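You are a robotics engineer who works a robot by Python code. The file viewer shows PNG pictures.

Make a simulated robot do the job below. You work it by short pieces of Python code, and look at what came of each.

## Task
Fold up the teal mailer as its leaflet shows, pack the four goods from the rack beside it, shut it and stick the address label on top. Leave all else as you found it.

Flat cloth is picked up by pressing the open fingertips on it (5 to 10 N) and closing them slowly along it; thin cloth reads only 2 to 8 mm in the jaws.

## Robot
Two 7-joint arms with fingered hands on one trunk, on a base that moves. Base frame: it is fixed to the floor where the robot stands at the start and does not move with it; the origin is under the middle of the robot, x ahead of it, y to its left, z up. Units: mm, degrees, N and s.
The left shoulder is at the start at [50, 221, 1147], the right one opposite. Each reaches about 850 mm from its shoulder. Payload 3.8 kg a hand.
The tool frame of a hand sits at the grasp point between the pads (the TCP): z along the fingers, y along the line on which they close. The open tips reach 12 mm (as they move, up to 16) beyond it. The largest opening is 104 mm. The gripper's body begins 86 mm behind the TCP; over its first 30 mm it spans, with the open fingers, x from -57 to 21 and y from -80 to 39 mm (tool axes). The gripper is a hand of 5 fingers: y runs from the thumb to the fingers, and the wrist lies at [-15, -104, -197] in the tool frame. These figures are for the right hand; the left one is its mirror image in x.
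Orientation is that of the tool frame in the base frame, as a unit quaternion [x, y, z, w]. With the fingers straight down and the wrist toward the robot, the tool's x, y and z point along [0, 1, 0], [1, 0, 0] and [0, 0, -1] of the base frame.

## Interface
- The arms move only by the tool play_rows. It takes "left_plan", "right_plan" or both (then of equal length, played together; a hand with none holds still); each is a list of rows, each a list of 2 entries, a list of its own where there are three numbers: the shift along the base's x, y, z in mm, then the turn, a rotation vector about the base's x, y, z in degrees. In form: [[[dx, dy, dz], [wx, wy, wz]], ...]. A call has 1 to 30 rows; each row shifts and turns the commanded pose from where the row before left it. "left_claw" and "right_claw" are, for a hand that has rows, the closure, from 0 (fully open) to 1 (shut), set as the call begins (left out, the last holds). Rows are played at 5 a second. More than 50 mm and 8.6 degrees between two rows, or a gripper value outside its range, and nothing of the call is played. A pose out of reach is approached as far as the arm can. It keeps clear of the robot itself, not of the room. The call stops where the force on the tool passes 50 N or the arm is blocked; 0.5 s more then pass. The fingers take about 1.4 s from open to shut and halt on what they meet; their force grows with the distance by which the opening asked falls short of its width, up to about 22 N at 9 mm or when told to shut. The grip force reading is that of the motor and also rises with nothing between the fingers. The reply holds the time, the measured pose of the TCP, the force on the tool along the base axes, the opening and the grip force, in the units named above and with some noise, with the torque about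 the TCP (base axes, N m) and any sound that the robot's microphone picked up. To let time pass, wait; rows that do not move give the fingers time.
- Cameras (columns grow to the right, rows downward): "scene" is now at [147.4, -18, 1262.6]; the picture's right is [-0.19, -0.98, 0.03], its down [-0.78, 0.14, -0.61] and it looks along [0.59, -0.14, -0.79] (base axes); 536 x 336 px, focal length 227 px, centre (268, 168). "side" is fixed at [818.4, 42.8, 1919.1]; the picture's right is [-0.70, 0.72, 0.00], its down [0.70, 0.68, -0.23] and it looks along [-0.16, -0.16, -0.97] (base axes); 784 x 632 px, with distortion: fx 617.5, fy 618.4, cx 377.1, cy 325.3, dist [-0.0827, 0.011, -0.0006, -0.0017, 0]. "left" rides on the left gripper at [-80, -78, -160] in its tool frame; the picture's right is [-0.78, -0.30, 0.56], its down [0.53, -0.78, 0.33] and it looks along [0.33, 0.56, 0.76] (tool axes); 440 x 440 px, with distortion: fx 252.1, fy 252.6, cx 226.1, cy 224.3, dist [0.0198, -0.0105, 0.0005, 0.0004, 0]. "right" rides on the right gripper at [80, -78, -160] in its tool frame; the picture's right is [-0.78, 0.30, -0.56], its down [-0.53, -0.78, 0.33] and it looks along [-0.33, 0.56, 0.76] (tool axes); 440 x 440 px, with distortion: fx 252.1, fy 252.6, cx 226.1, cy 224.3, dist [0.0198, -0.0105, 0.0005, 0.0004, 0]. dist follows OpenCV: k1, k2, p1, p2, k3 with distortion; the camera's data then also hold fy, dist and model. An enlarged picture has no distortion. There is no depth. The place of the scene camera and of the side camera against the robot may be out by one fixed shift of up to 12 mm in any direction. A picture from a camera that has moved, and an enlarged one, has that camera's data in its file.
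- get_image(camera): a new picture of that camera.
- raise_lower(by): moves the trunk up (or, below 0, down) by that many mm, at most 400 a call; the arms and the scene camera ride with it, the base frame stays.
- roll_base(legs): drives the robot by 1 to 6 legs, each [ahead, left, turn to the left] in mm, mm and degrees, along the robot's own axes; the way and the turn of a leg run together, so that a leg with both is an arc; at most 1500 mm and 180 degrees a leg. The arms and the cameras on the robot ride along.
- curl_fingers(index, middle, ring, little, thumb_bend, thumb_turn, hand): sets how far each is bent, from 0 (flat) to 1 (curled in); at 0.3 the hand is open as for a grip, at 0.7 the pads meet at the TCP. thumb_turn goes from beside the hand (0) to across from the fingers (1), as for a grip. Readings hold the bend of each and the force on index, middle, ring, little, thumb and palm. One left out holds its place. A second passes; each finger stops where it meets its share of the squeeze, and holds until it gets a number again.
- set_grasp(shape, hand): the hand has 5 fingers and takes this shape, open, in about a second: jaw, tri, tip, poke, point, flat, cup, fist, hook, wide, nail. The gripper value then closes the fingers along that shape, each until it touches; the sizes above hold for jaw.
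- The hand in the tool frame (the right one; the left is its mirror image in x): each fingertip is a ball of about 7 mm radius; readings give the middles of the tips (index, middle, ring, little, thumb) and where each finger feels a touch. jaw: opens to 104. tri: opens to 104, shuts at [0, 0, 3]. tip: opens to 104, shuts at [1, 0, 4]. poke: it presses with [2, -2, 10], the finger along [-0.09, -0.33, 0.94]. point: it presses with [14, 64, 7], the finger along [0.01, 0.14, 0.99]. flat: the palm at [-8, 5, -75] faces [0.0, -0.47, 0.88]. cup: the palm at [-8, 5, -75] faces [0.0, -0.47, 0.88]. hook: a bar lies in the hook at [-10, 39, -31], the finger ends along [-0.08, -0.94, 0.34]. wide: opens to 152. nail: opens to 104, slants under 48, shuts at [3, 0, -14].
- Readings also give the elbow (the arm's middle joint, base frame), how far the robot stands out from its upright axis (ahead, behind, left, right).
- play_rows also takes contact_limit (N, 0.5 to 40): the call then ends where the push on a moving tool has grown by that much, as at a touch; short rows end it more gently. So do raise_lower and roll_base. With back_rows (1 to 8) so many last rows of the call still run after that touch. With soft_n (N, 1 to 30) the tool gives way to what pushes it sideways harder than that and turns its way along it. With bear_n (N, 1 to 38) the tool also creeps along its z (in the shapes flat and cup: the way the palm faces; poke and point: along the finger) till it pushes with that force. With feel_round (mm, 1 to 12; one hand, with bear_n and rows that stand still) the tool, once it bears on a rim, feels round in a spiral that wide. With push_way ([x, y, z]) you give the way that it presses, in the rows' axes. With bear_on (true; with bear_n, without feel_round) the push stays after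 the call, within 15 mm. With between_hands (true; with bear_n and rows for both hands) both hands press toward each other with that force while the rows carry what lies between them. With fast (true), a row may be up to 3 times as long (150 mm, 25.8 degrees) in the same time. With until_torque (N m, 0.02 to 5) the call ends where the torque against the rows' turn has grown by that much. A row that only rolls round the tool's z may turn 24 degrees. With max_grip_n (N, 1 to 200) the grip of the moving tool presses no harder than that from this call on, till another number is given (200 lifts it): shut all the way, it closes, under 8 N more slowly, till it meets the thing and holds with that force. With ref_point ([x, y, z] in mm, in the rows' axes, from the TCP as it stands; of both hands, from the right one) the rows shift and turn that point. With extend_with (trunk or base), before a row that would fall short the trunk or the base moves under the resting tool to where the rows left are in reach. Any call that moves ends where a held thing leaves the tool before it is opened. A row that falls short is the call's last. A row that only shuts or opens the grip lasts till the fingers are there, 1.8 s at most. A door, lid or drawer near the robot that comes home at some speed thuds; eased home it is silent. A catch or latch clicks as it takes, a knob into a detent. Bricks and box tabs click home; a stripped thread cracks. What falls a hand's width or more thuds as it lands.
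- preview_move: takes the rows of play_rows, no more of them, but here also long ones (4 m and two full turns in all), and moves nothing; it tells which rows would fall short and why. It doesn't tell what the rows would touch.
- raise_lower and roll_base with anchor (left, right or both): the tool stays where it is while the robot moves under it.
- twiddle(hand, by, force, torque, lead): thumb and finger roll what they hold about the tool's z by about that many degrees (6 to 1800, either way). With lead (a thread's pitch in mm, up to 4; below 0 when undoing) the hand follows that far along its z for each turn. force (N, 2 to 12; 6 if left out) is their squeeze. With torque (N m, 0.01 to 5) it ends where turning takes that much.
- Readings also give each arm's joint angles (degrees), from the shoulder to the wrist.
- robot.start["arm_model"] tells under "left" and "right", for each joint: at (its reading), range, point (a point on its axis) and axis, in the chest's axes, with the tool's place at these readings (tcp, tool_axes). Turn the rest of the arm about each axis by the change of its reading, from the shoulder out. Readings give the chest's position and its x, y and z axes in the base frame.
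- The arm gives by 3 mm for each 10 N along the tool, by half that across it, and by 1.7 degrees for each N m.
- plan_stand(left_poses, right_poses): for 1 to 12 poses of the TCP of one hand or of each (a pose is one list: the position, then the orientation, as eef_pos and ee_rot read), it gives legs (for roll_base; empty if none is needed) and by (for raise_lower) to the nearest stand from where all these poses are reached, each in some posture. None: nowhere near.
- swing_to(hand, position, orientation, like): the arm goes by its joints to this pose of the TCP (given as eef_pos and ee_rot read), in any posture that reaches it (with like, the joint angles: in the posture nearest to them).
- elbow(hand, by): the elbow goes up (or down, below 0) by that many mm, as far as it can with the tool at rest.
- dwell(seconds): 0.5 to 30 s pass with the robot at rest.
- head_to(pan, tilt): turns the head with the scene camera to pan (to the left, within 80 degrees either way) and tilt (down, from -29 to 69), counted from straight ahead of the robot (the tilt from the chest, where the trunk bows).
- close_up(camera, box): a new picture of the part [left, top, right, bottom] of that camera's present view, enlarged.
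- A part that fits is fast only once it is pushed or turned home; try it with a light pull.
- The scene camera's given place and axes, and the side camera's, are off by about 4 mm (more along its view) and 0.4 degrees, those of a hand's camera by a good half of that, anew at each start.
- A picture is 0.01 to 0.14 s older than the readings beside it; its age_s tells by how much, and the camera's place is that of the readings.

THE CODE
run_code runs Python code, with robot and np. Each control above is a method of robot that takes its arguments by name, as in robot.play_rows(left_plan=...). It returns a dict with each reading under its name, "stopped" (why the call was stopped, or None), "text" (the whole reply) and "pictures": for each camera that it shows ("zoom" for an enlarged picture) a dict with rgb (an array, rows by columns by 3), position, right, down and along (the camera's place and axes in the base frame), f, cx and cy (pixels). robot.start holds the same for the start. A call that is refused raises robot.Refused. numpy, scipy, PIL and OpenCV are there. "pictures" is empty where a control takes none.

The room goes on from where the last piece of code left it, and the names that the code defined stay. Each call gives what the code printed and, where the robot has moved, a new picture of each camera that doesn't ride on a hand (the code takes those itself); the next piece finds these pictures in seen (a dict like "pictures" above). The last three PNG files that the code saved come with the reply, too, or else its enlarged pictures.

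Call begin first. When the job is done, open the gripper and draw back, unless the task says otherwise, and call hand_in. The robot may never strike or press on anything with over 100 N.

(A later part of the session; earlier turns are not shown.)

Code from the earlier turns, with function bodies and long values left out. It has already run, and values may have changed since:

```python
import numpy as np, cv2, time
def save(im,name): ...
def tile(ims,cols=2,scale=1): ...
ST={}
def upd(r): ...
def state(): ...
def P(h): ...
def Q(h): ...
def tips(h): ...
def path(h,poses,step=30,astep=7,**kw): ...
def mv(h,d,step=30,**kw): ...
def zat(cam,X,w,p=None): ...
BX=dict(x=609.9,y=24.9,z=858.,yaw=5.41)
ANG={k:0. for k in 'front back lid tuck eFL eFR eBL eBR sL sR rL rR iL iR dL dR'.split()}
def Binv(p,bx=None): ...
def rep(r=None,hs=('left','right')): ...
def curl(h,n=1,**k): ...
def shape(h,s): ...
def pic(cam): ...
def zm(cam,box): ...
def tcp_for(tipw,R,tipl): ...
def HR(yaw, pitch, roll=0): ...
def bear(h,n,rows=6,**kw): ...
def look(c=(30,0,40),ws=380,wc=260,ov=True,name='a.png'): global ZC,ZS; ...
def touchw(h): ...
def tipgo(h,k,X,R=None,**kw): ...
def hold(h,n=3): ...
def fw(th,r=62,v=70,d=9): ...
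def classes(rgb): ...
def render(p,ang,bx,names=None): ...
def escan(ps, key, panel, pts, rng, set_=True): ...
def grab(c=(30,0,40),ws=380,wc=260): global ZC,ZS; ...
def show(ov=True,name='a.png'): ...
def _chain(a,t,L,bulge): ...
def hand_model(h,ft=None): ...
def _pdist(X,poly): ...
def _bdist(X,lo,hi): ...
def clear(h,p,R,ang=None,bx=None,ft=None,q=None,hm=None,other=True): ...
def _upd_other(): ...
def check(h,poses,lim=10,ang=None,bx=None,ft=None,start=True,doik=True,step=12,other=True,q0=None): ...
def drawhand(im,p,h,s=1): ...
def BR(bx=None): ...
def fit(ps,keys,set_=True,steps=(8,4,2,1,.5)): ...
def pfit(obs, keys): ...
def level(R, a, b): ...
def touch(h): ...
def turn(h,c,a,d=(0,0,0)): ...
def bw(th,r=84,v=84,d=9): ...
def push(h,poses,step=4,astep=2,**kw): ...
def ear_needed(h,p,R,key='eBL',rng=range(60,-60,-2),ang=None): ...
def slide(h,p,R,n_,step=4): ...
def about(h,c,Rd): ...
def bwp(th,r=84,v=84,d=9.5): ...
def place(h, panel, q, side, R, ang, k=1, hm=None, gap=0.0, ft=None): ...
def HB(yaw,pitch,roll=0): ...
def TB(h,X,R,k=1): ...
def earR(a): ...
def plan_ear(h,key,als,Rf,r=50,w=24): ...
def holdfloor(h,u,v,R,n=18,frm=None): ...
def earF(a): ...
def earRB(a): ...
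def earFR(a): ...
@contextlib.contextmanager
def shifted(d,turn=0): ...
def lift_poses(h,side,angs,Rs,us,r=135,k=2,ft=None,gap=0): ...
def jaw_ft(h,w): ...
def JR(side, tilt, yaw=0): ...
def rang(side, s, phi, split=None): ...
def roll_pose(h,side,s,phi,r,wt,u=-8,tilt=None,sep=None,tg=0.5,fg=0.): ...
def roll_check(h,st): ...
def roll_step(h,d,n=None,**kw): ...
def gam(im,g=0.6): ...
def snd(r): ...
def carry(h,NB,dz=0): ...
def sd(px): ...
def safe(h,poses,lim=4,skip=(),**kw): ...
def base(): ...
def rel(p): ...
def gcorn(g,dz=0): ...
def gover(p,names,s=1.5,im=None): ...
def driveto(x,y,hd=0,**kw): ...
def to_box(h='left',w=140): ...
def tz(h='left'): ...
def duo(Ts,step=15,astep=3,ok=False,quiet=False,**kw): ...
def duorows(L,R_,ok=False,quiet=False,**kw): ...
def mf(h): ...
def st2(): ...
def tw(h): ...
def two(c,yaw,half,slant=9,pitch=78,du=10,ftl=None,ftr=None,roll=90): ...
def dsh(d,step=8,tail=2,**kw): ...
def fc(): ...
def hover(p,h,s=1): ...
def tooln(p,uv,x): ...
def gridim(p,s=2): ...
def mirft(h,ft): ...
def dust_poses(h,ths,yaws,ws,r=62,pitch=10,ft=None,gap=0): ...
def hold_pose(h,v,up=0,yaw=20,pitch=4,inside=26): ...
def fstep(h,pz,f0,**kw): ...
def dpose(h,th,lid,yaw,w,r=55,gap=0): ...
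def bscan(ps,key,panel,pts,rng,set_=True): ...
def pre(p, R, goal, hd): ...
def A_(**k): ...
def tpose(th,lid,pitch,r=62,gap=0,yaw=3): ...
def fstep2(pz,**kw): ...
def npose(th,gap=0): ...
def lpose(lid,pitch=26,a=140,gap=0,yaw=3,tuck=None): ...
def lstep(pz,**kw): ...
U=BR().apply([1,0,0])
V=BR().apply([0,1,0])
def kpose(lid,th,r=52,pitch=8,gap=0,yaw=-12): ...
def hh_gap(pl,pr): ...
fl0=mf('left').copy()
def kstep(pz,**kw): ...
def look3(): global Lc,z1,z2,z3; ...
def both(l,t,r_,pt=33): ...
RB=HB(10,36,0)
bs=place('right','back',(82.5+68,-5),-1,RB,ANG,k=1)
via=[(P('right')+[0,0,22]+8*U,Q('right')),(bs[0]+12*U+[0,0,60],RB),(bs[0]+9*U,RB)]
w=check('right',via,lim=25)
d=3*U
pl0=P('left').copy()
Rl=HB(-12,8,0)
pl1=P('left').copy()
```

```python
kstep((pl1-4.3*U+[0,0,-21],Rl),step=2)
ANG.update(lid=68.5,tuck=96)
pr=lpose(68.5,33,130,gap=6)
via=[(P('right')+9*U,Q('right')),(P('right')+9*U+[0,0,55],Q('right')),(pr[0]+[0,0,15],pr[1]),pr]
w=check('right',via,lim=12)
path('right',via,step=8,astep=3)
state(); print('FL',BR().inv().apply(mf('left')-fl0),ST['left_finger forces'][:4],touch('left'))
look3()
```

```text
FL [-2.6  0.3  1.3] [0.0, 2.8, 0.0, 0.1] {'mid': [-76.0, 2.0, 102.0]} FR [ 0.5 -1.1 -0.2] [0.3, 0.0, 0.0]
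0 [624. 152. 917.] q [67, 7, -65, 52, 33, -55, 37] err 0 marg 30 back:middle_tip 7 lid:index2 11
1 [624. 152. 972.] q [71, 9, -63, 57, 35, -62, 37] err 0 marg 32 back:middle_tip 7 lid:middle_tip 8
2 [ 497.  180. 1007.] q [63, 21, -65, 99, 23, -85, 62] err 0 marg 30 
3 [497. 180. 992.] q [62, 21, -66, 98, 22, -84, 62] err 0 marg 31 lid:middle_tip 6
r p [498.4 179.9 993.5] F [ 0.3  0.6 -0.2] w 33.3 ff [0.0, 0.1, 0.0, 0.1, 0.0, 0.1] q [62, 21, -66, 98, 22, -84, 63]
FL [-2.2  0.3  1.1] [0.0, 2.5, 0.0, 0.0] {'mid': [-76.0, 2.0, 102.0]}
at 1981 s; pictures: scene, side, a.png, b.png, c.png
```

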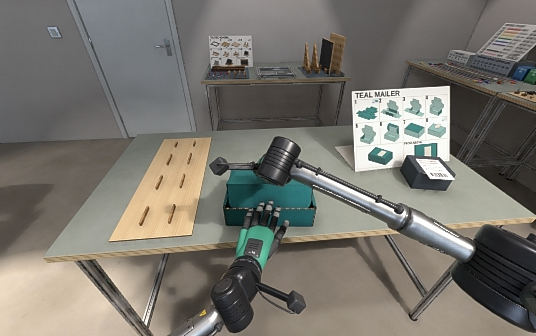

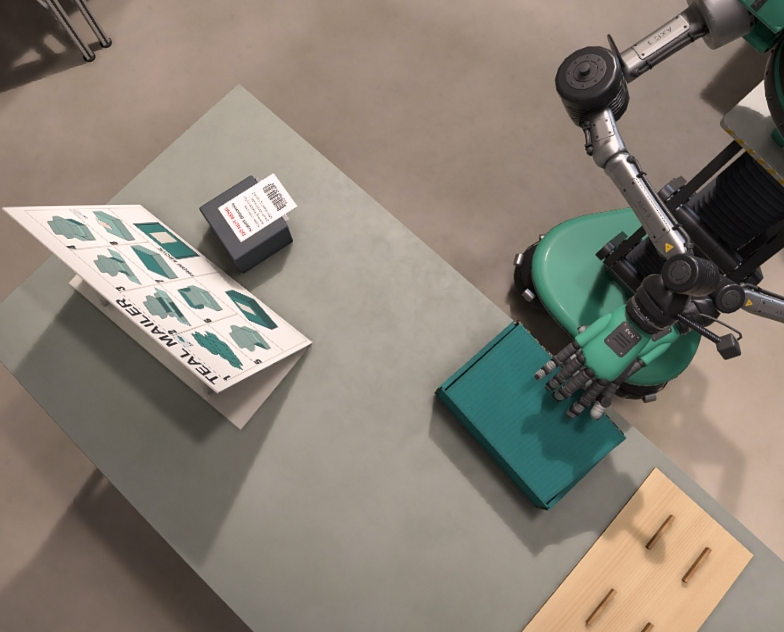

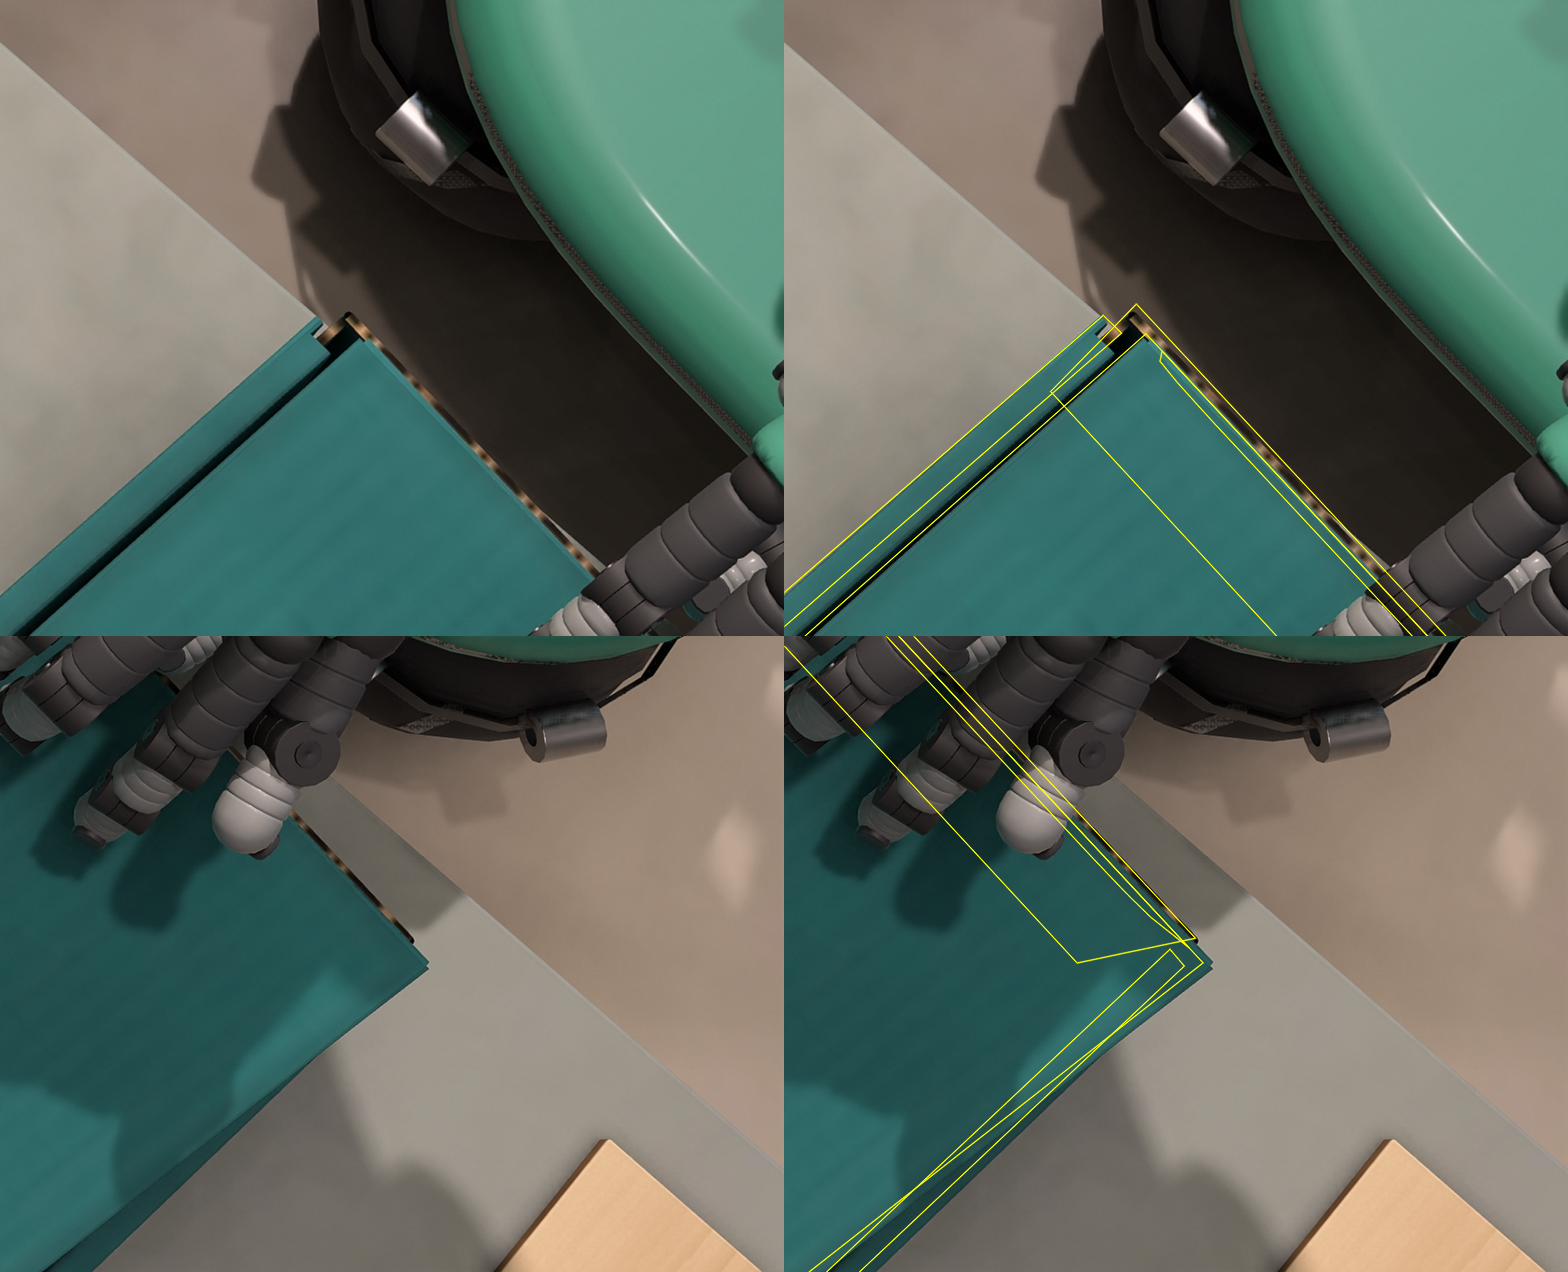

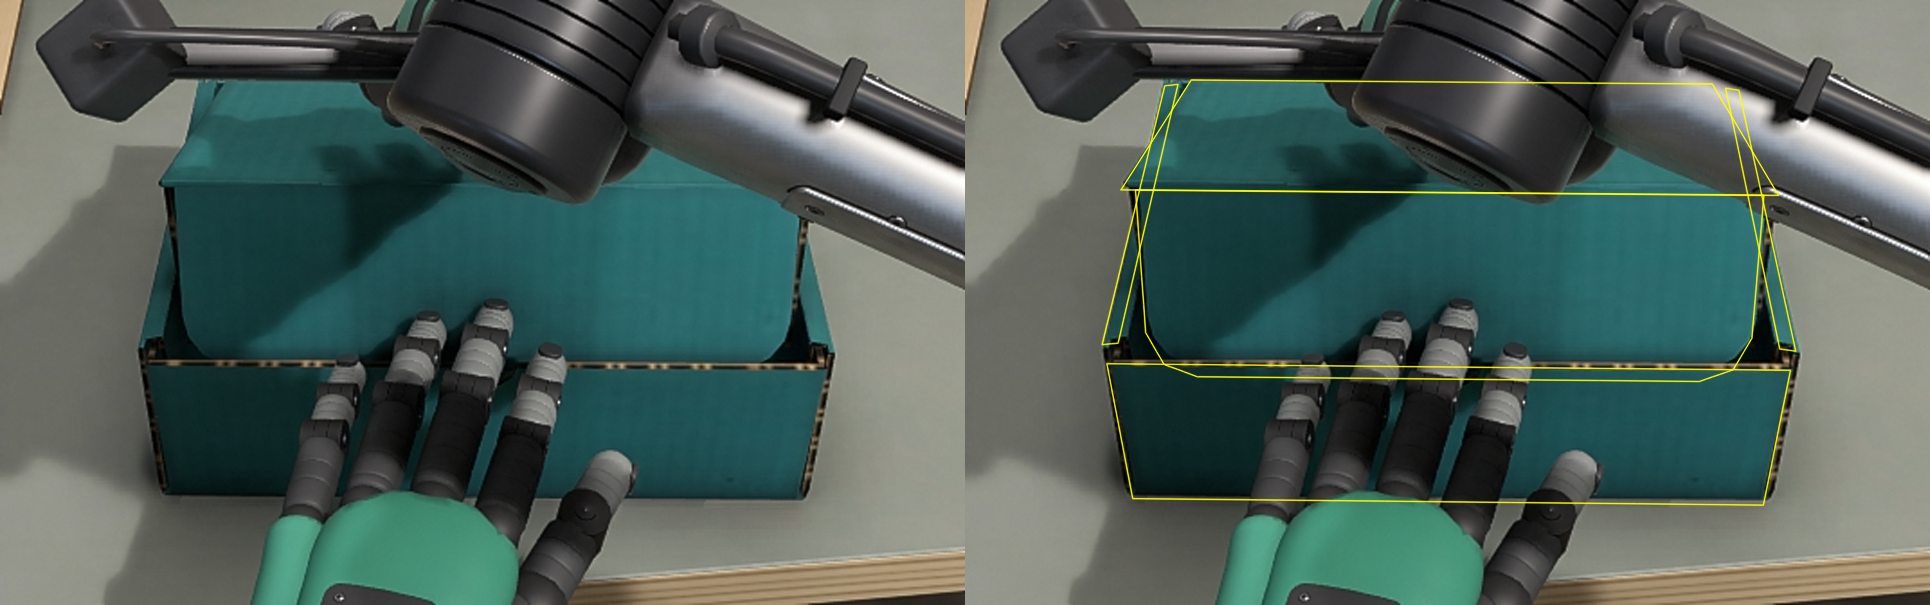

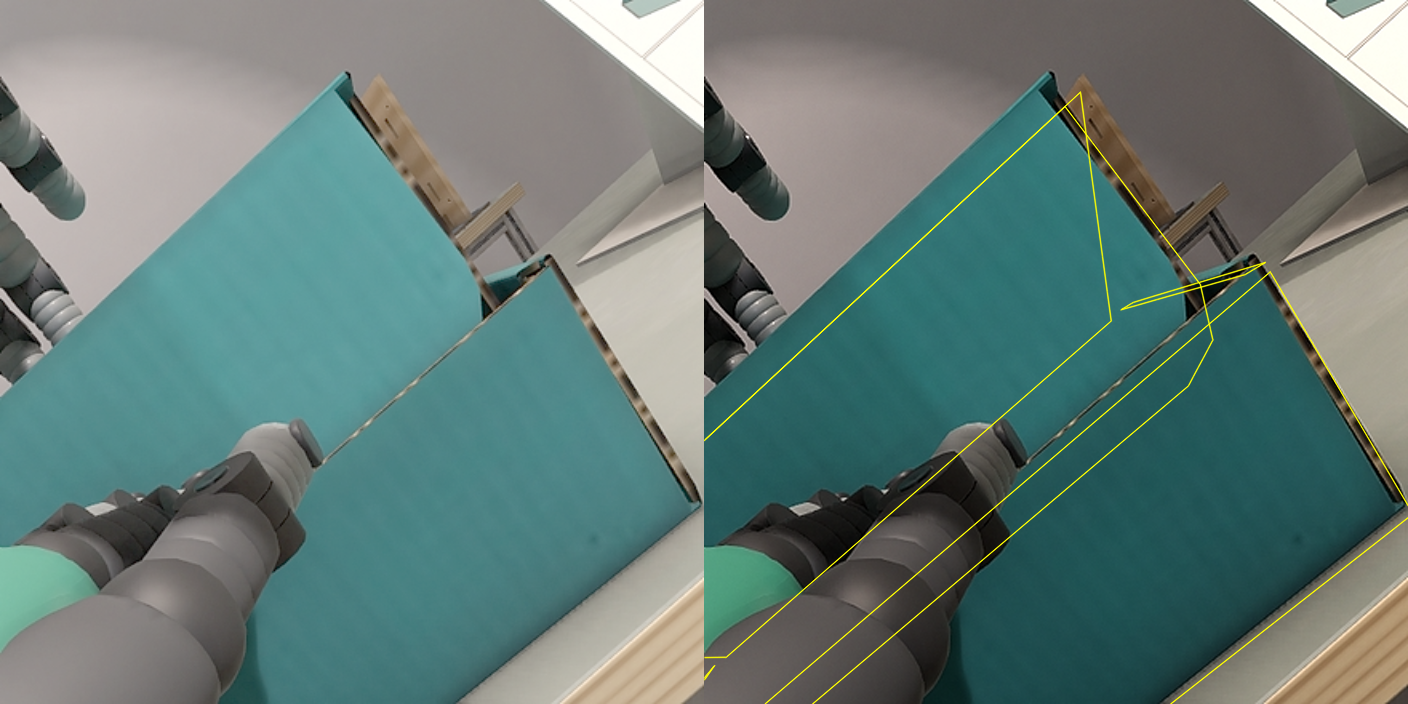

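```python
state(); fr0=mf('right').copy()
lstep(lpose(68.5,33,130),step=2)
r=duo({'left':(P('left')-5*U,Rl),'right':lpose(71,33,130)},step=1.5,ok=True,quiet=True); state()
print('FL',BR().inv().apply(mf('left')-fl0),'FR',BR().inv().apply(mf('right')-fr0),ST['right_finger forces'])
mv('left',-45*U,step=8,quiet=True)
for l in (75,80,85):
    print(l,end=' '); lstep(lpose(l,31,130),step=2)
ANG.update(lid=85,tuck=88); look3()
```

```text
FR [-0.3  0.   0.6] [0.0, 0.5, 0.0, 0.0] {'mid': [-35.0, -2.0, 132.0]}
FL [ 0.1  0.5 -0. ] FR [0.6 0.2 0.6] [0.0, 0.0, 0.1, 0.0, 0.0, 0.1]
75 FR [-0.2  0.2  0.6] [0.1, 0.1, 0.0, 0.0] {'mid': [-40.0, 1.0, 119.0]}
80 FR [-0.4  0.1  0.5] [0.0, 0.0, 0.1, 0.0] {'mid': [-45.0, -0.0, 108.0]}
85 FR [-0.3  0.6  0.3] [0.1, 0.0, 0.2, 0.1] {'mid': [-42.0, 2.0, 94.0]}
at 1993 s; pictures: scene, side, a.png, b.png, c.png
```

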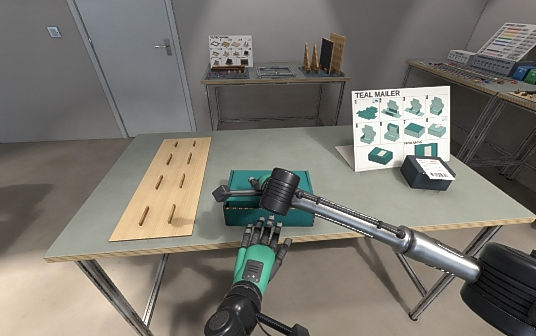

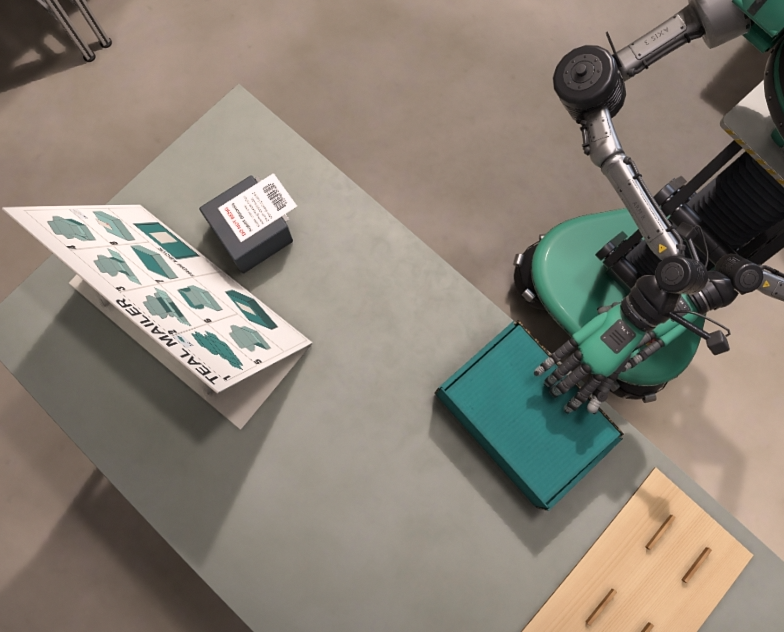

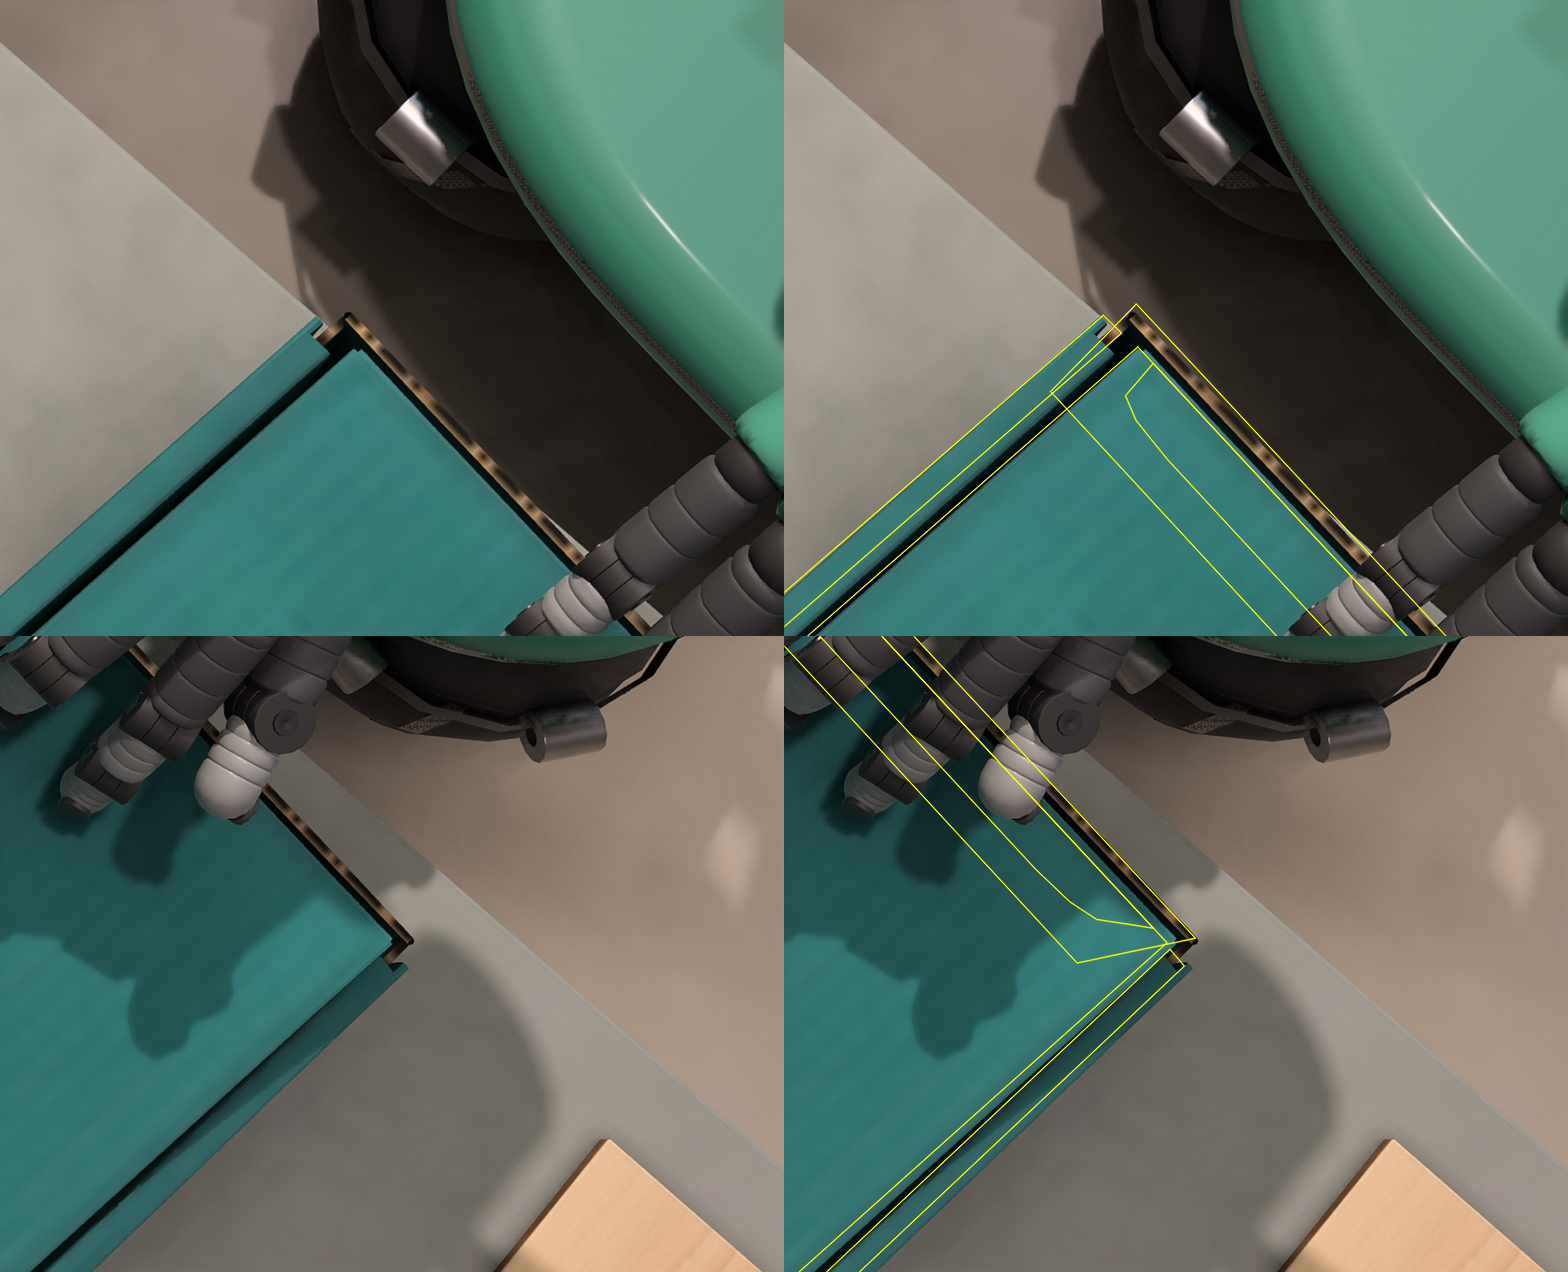

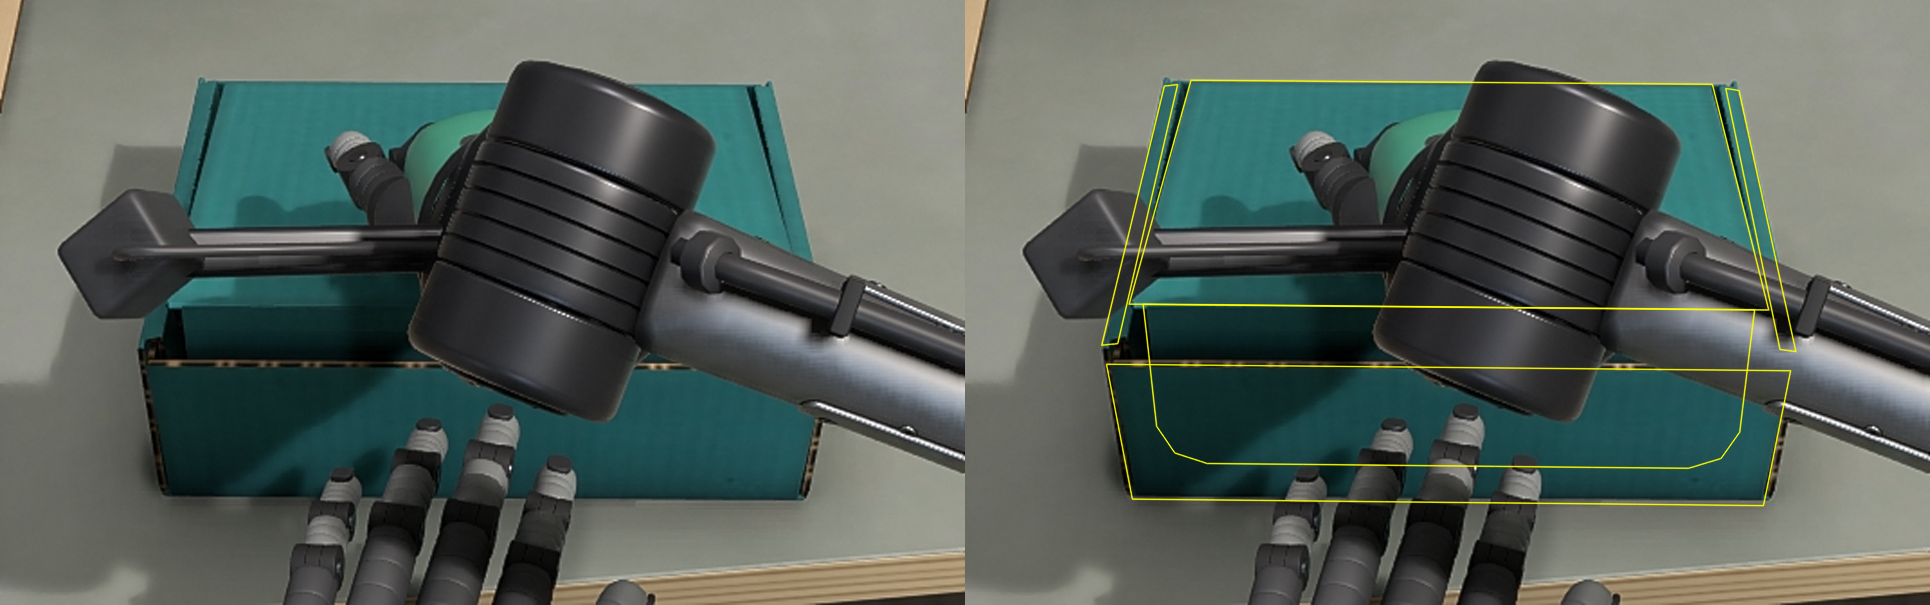

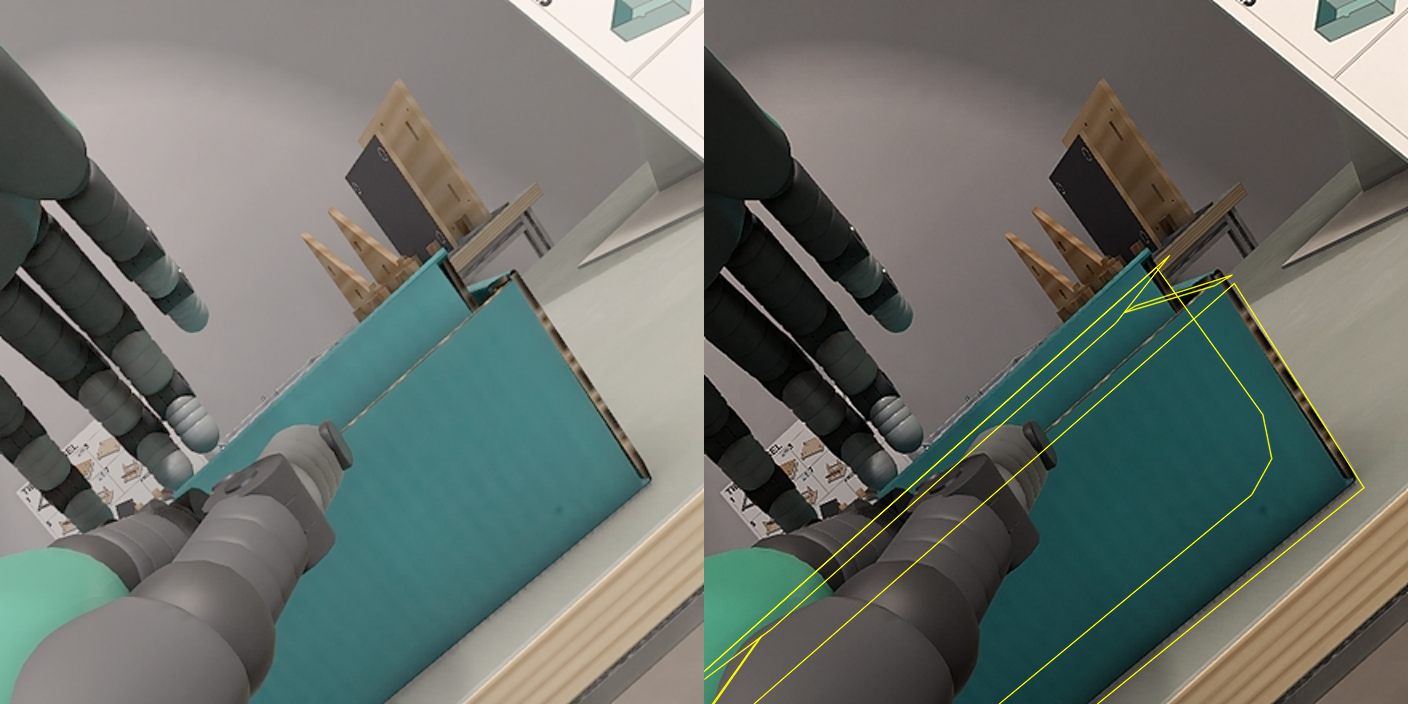

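```python
for l in (88,90,91.5):
    print(l,end=' '); r=push('right',[lpose(l,30,132)],step=1.5); snd(r); state(); print(BR().inv().apply(mf('right')-fr0),ST['right_finger forces'][:4],touch('right'),Binv(tips('right'))[:3].round(1).tolist())
robot.dwell(seconds=2)
mv('right',[0,0,12],step=3,quiet=True); robot.dwell(seconds=2)
ANG.update(lid=91,tuck=85)
mv('right',[0,0,30],step=10,quiet=True); mv('right',-V*110+[0,0,30],step=20,quiet=True)
mv('left',-25*U,step=8,quiet=True)
look3()
```

```text
88 [0.  0.2 0.6] [0.0, 0.2, 0.0, 0.1] {'mid': [-45.0, 1.0, 89.0]} [[-42.7, 32.3, 103.8], [-46.8, -0.9, 98.1], [-47.4, -17.5, 102.4]]
90 [-0.2  0.1  0.7] [0.0, 0.2, 0.0, 0.0] {'mid': [-46.0, 3.0, 85.0]} [[-43.0, 33.5, 98.1], [-48.3, 1.2, 91.9], [-47.7, -16.3, 96.7]]
91.5 [ 0.1 -0.6  1.8] [0.0, 0.9, 0.0, 0.0] {'mid': [-44.0, 2.0, 82.0]} [[-43.0, 33.6, 96.4], [-49.7, 2.2, 88.1], [-47.2, -16.2, 94.9]]
at 2007 s; pictures: scene, side, a.png, b.png, c.png
```

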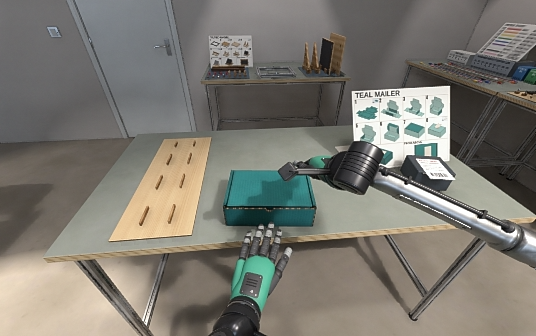

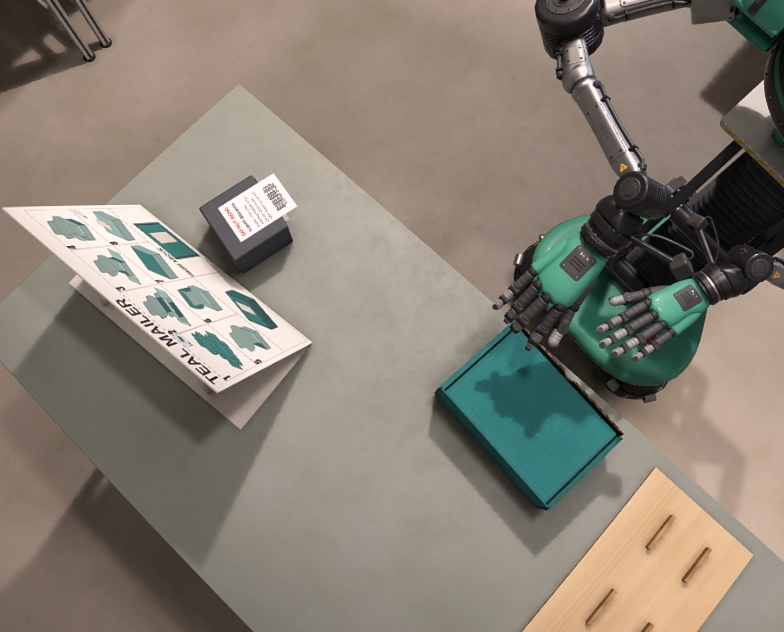

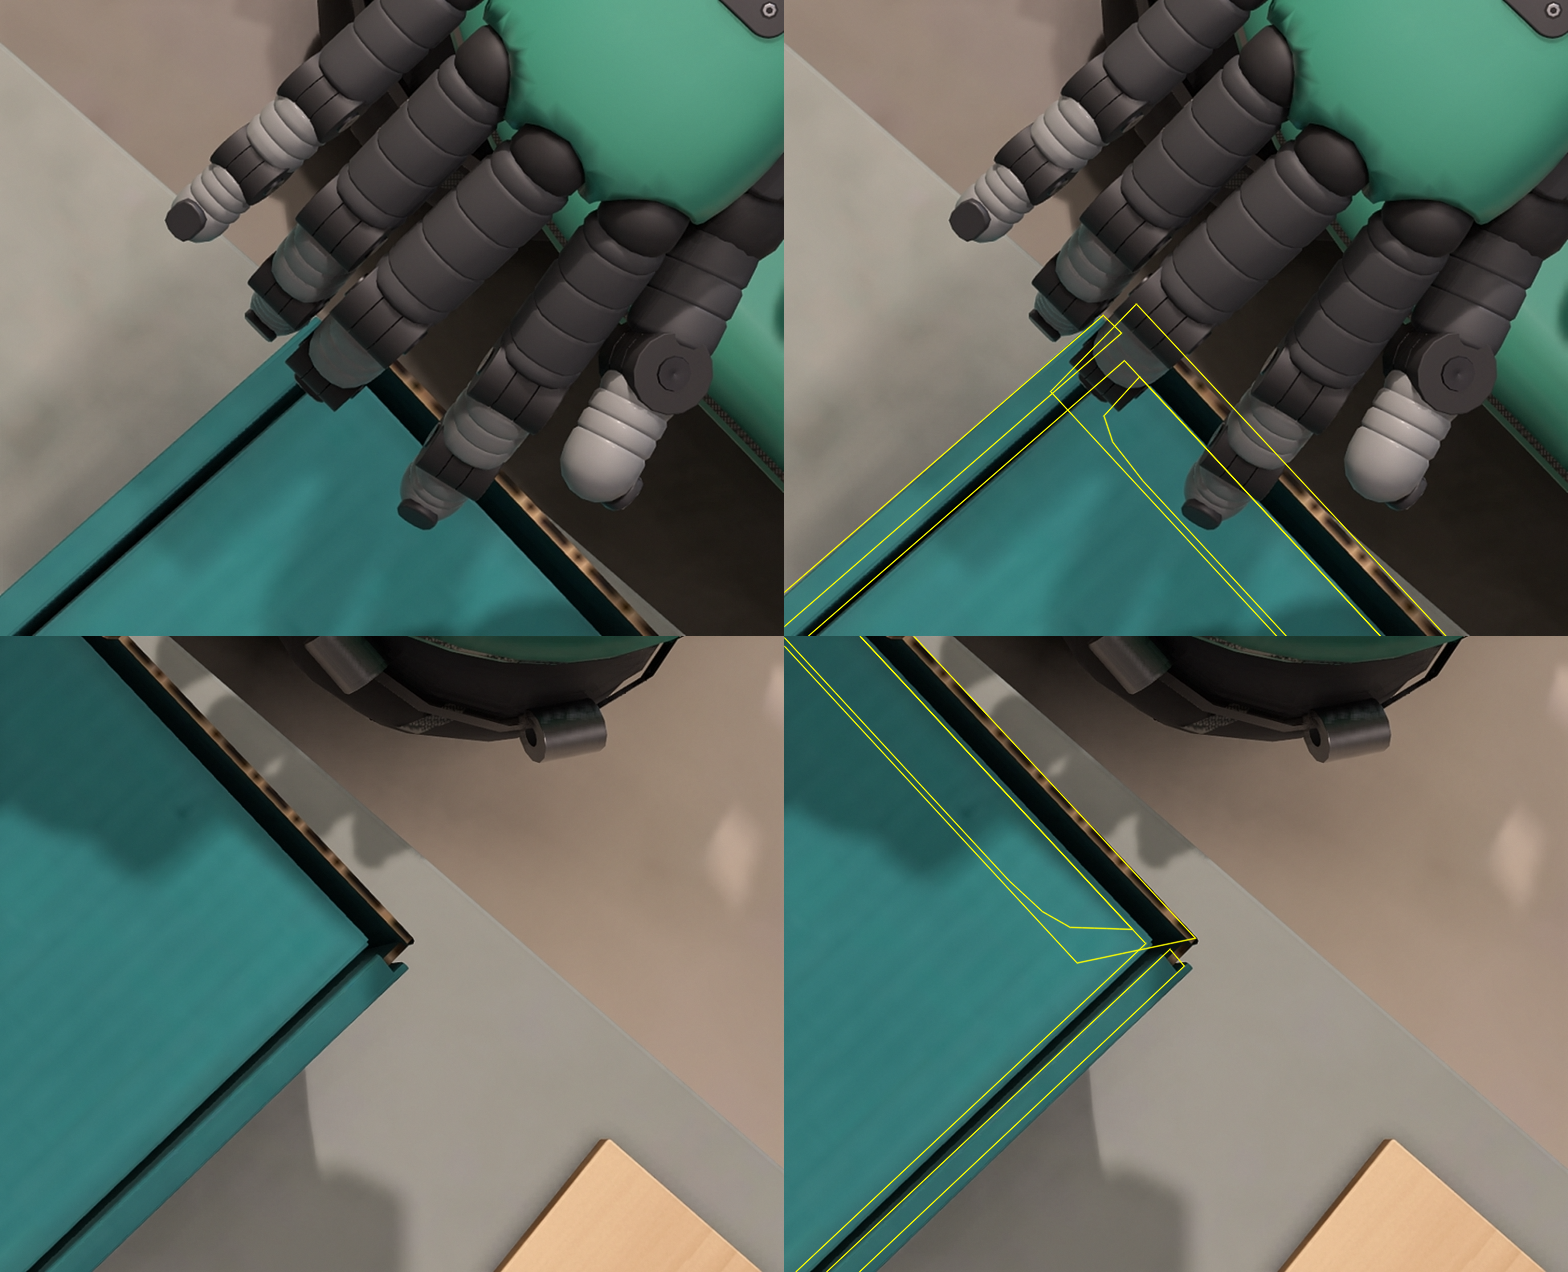

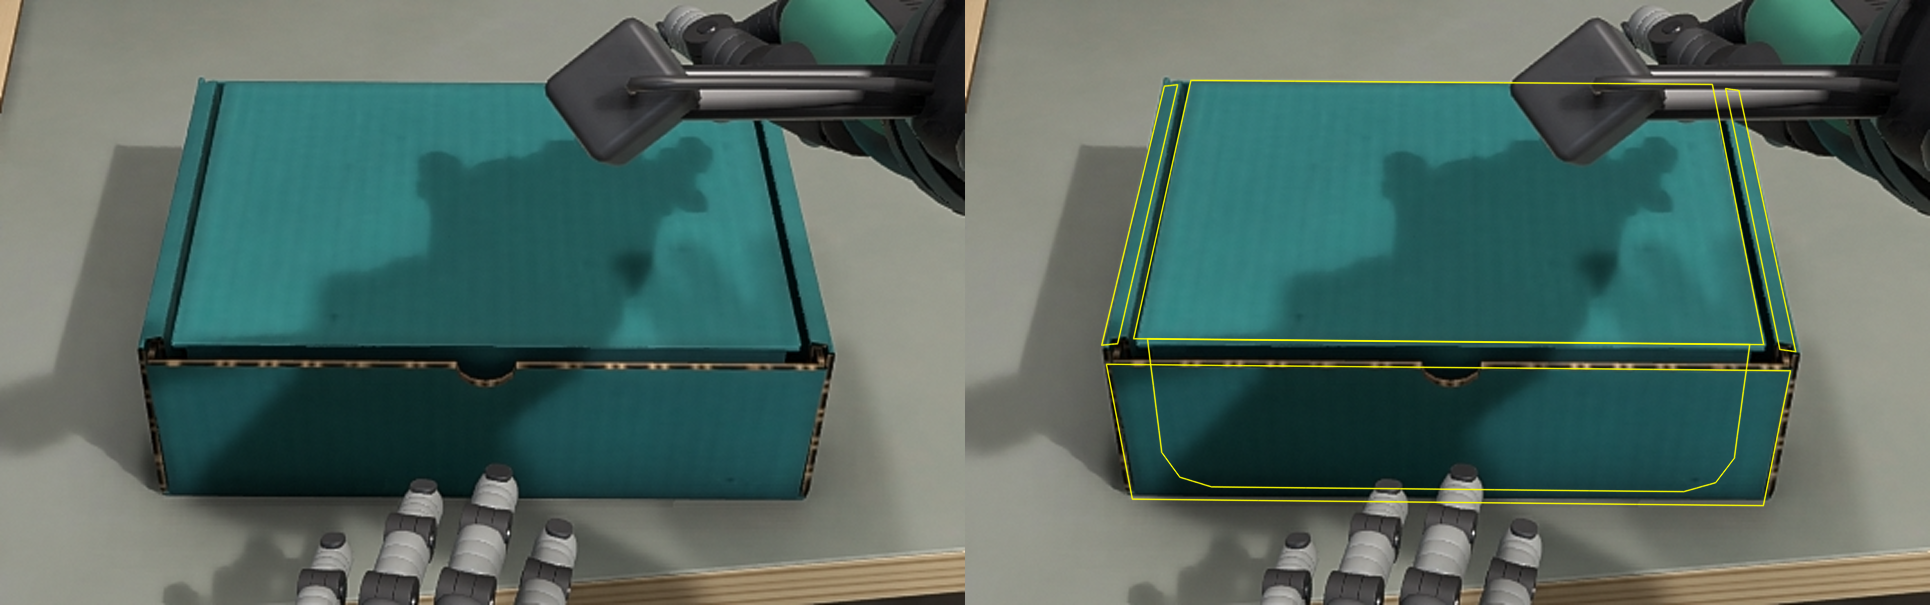

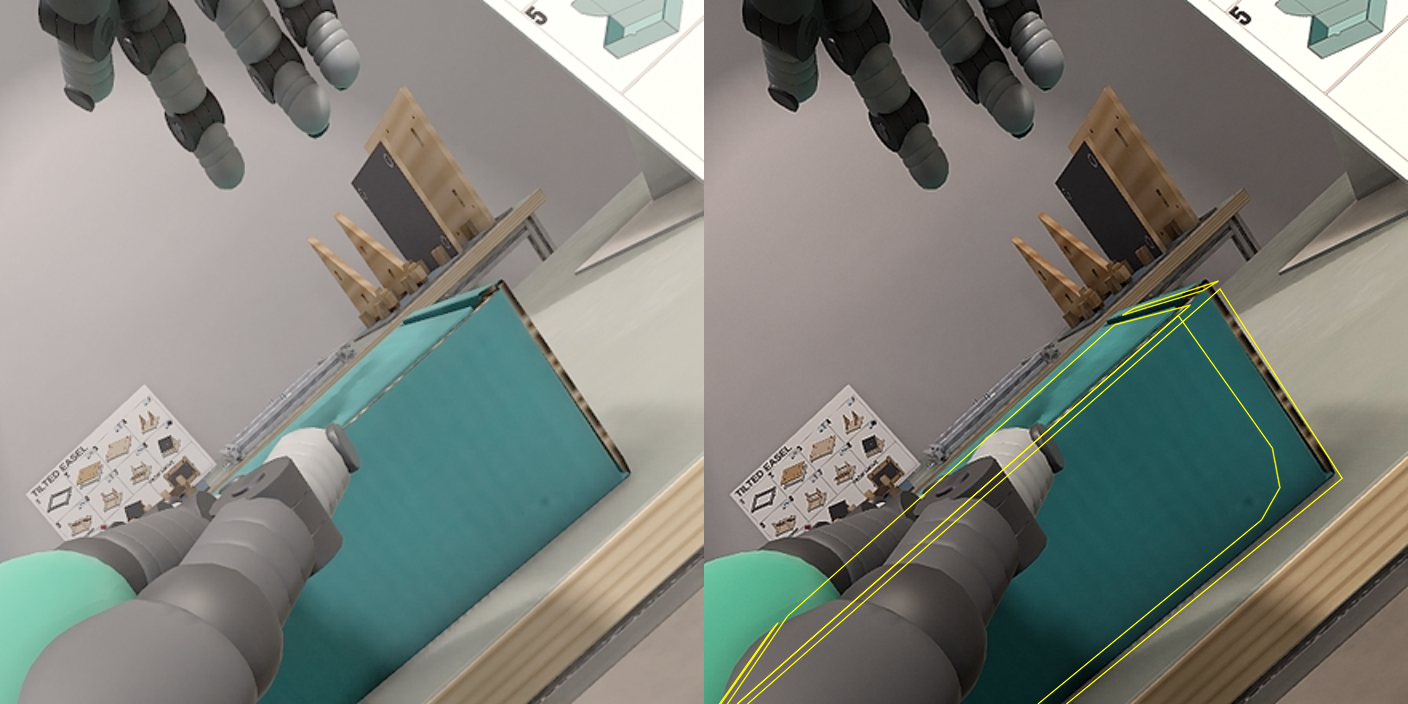

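```python
ANG.update(lid=92)
shape('right','jaw')
b=base(); driveto(-200,b[1],-5)
driveto(-160,-230,0)
upd(robot.head_to(pan=-12,tilt=32))
LC=[650,-410,920]
za=zat('side',LC,130); zb=zat('scene',LC,90); zr=zat('right',LC,140); zl=zat('left',LC,140)
save(tile([za['rgb'],cv2.resize(zb['rgb'],None,fx=1.45,fy=1.45),cv2.resize(zr['rgb'],None,fx=1.4,fy=1.4),cv2.resize(zl['rgb'],None,fx=1.4,fy=1.4)],2),'a.png'); rep()
```

```text
base [-198.6  218.8   -4.7]
base [-138.4 -242.2    0.8]
l p [ 263.2 -237.4  876.2] F [-0.9 -0.1  0.3] w 0.0 ff [0.1, 0.1, 0.0, 0.0, 0.1, 0.0] q [3, 29, -55, 122, -42, -54, 64]
r p [ 395.9 -348.8 1006.1] F [-0.9  1.1 -0.2] w 101.5 ff [0.0, 0.0, 0.1, 0.0, 0.0, 0.0] q [58, 43, -61, 115, 27, -78, 60]
at 2015 s; pictures: scene, side, a.png
```

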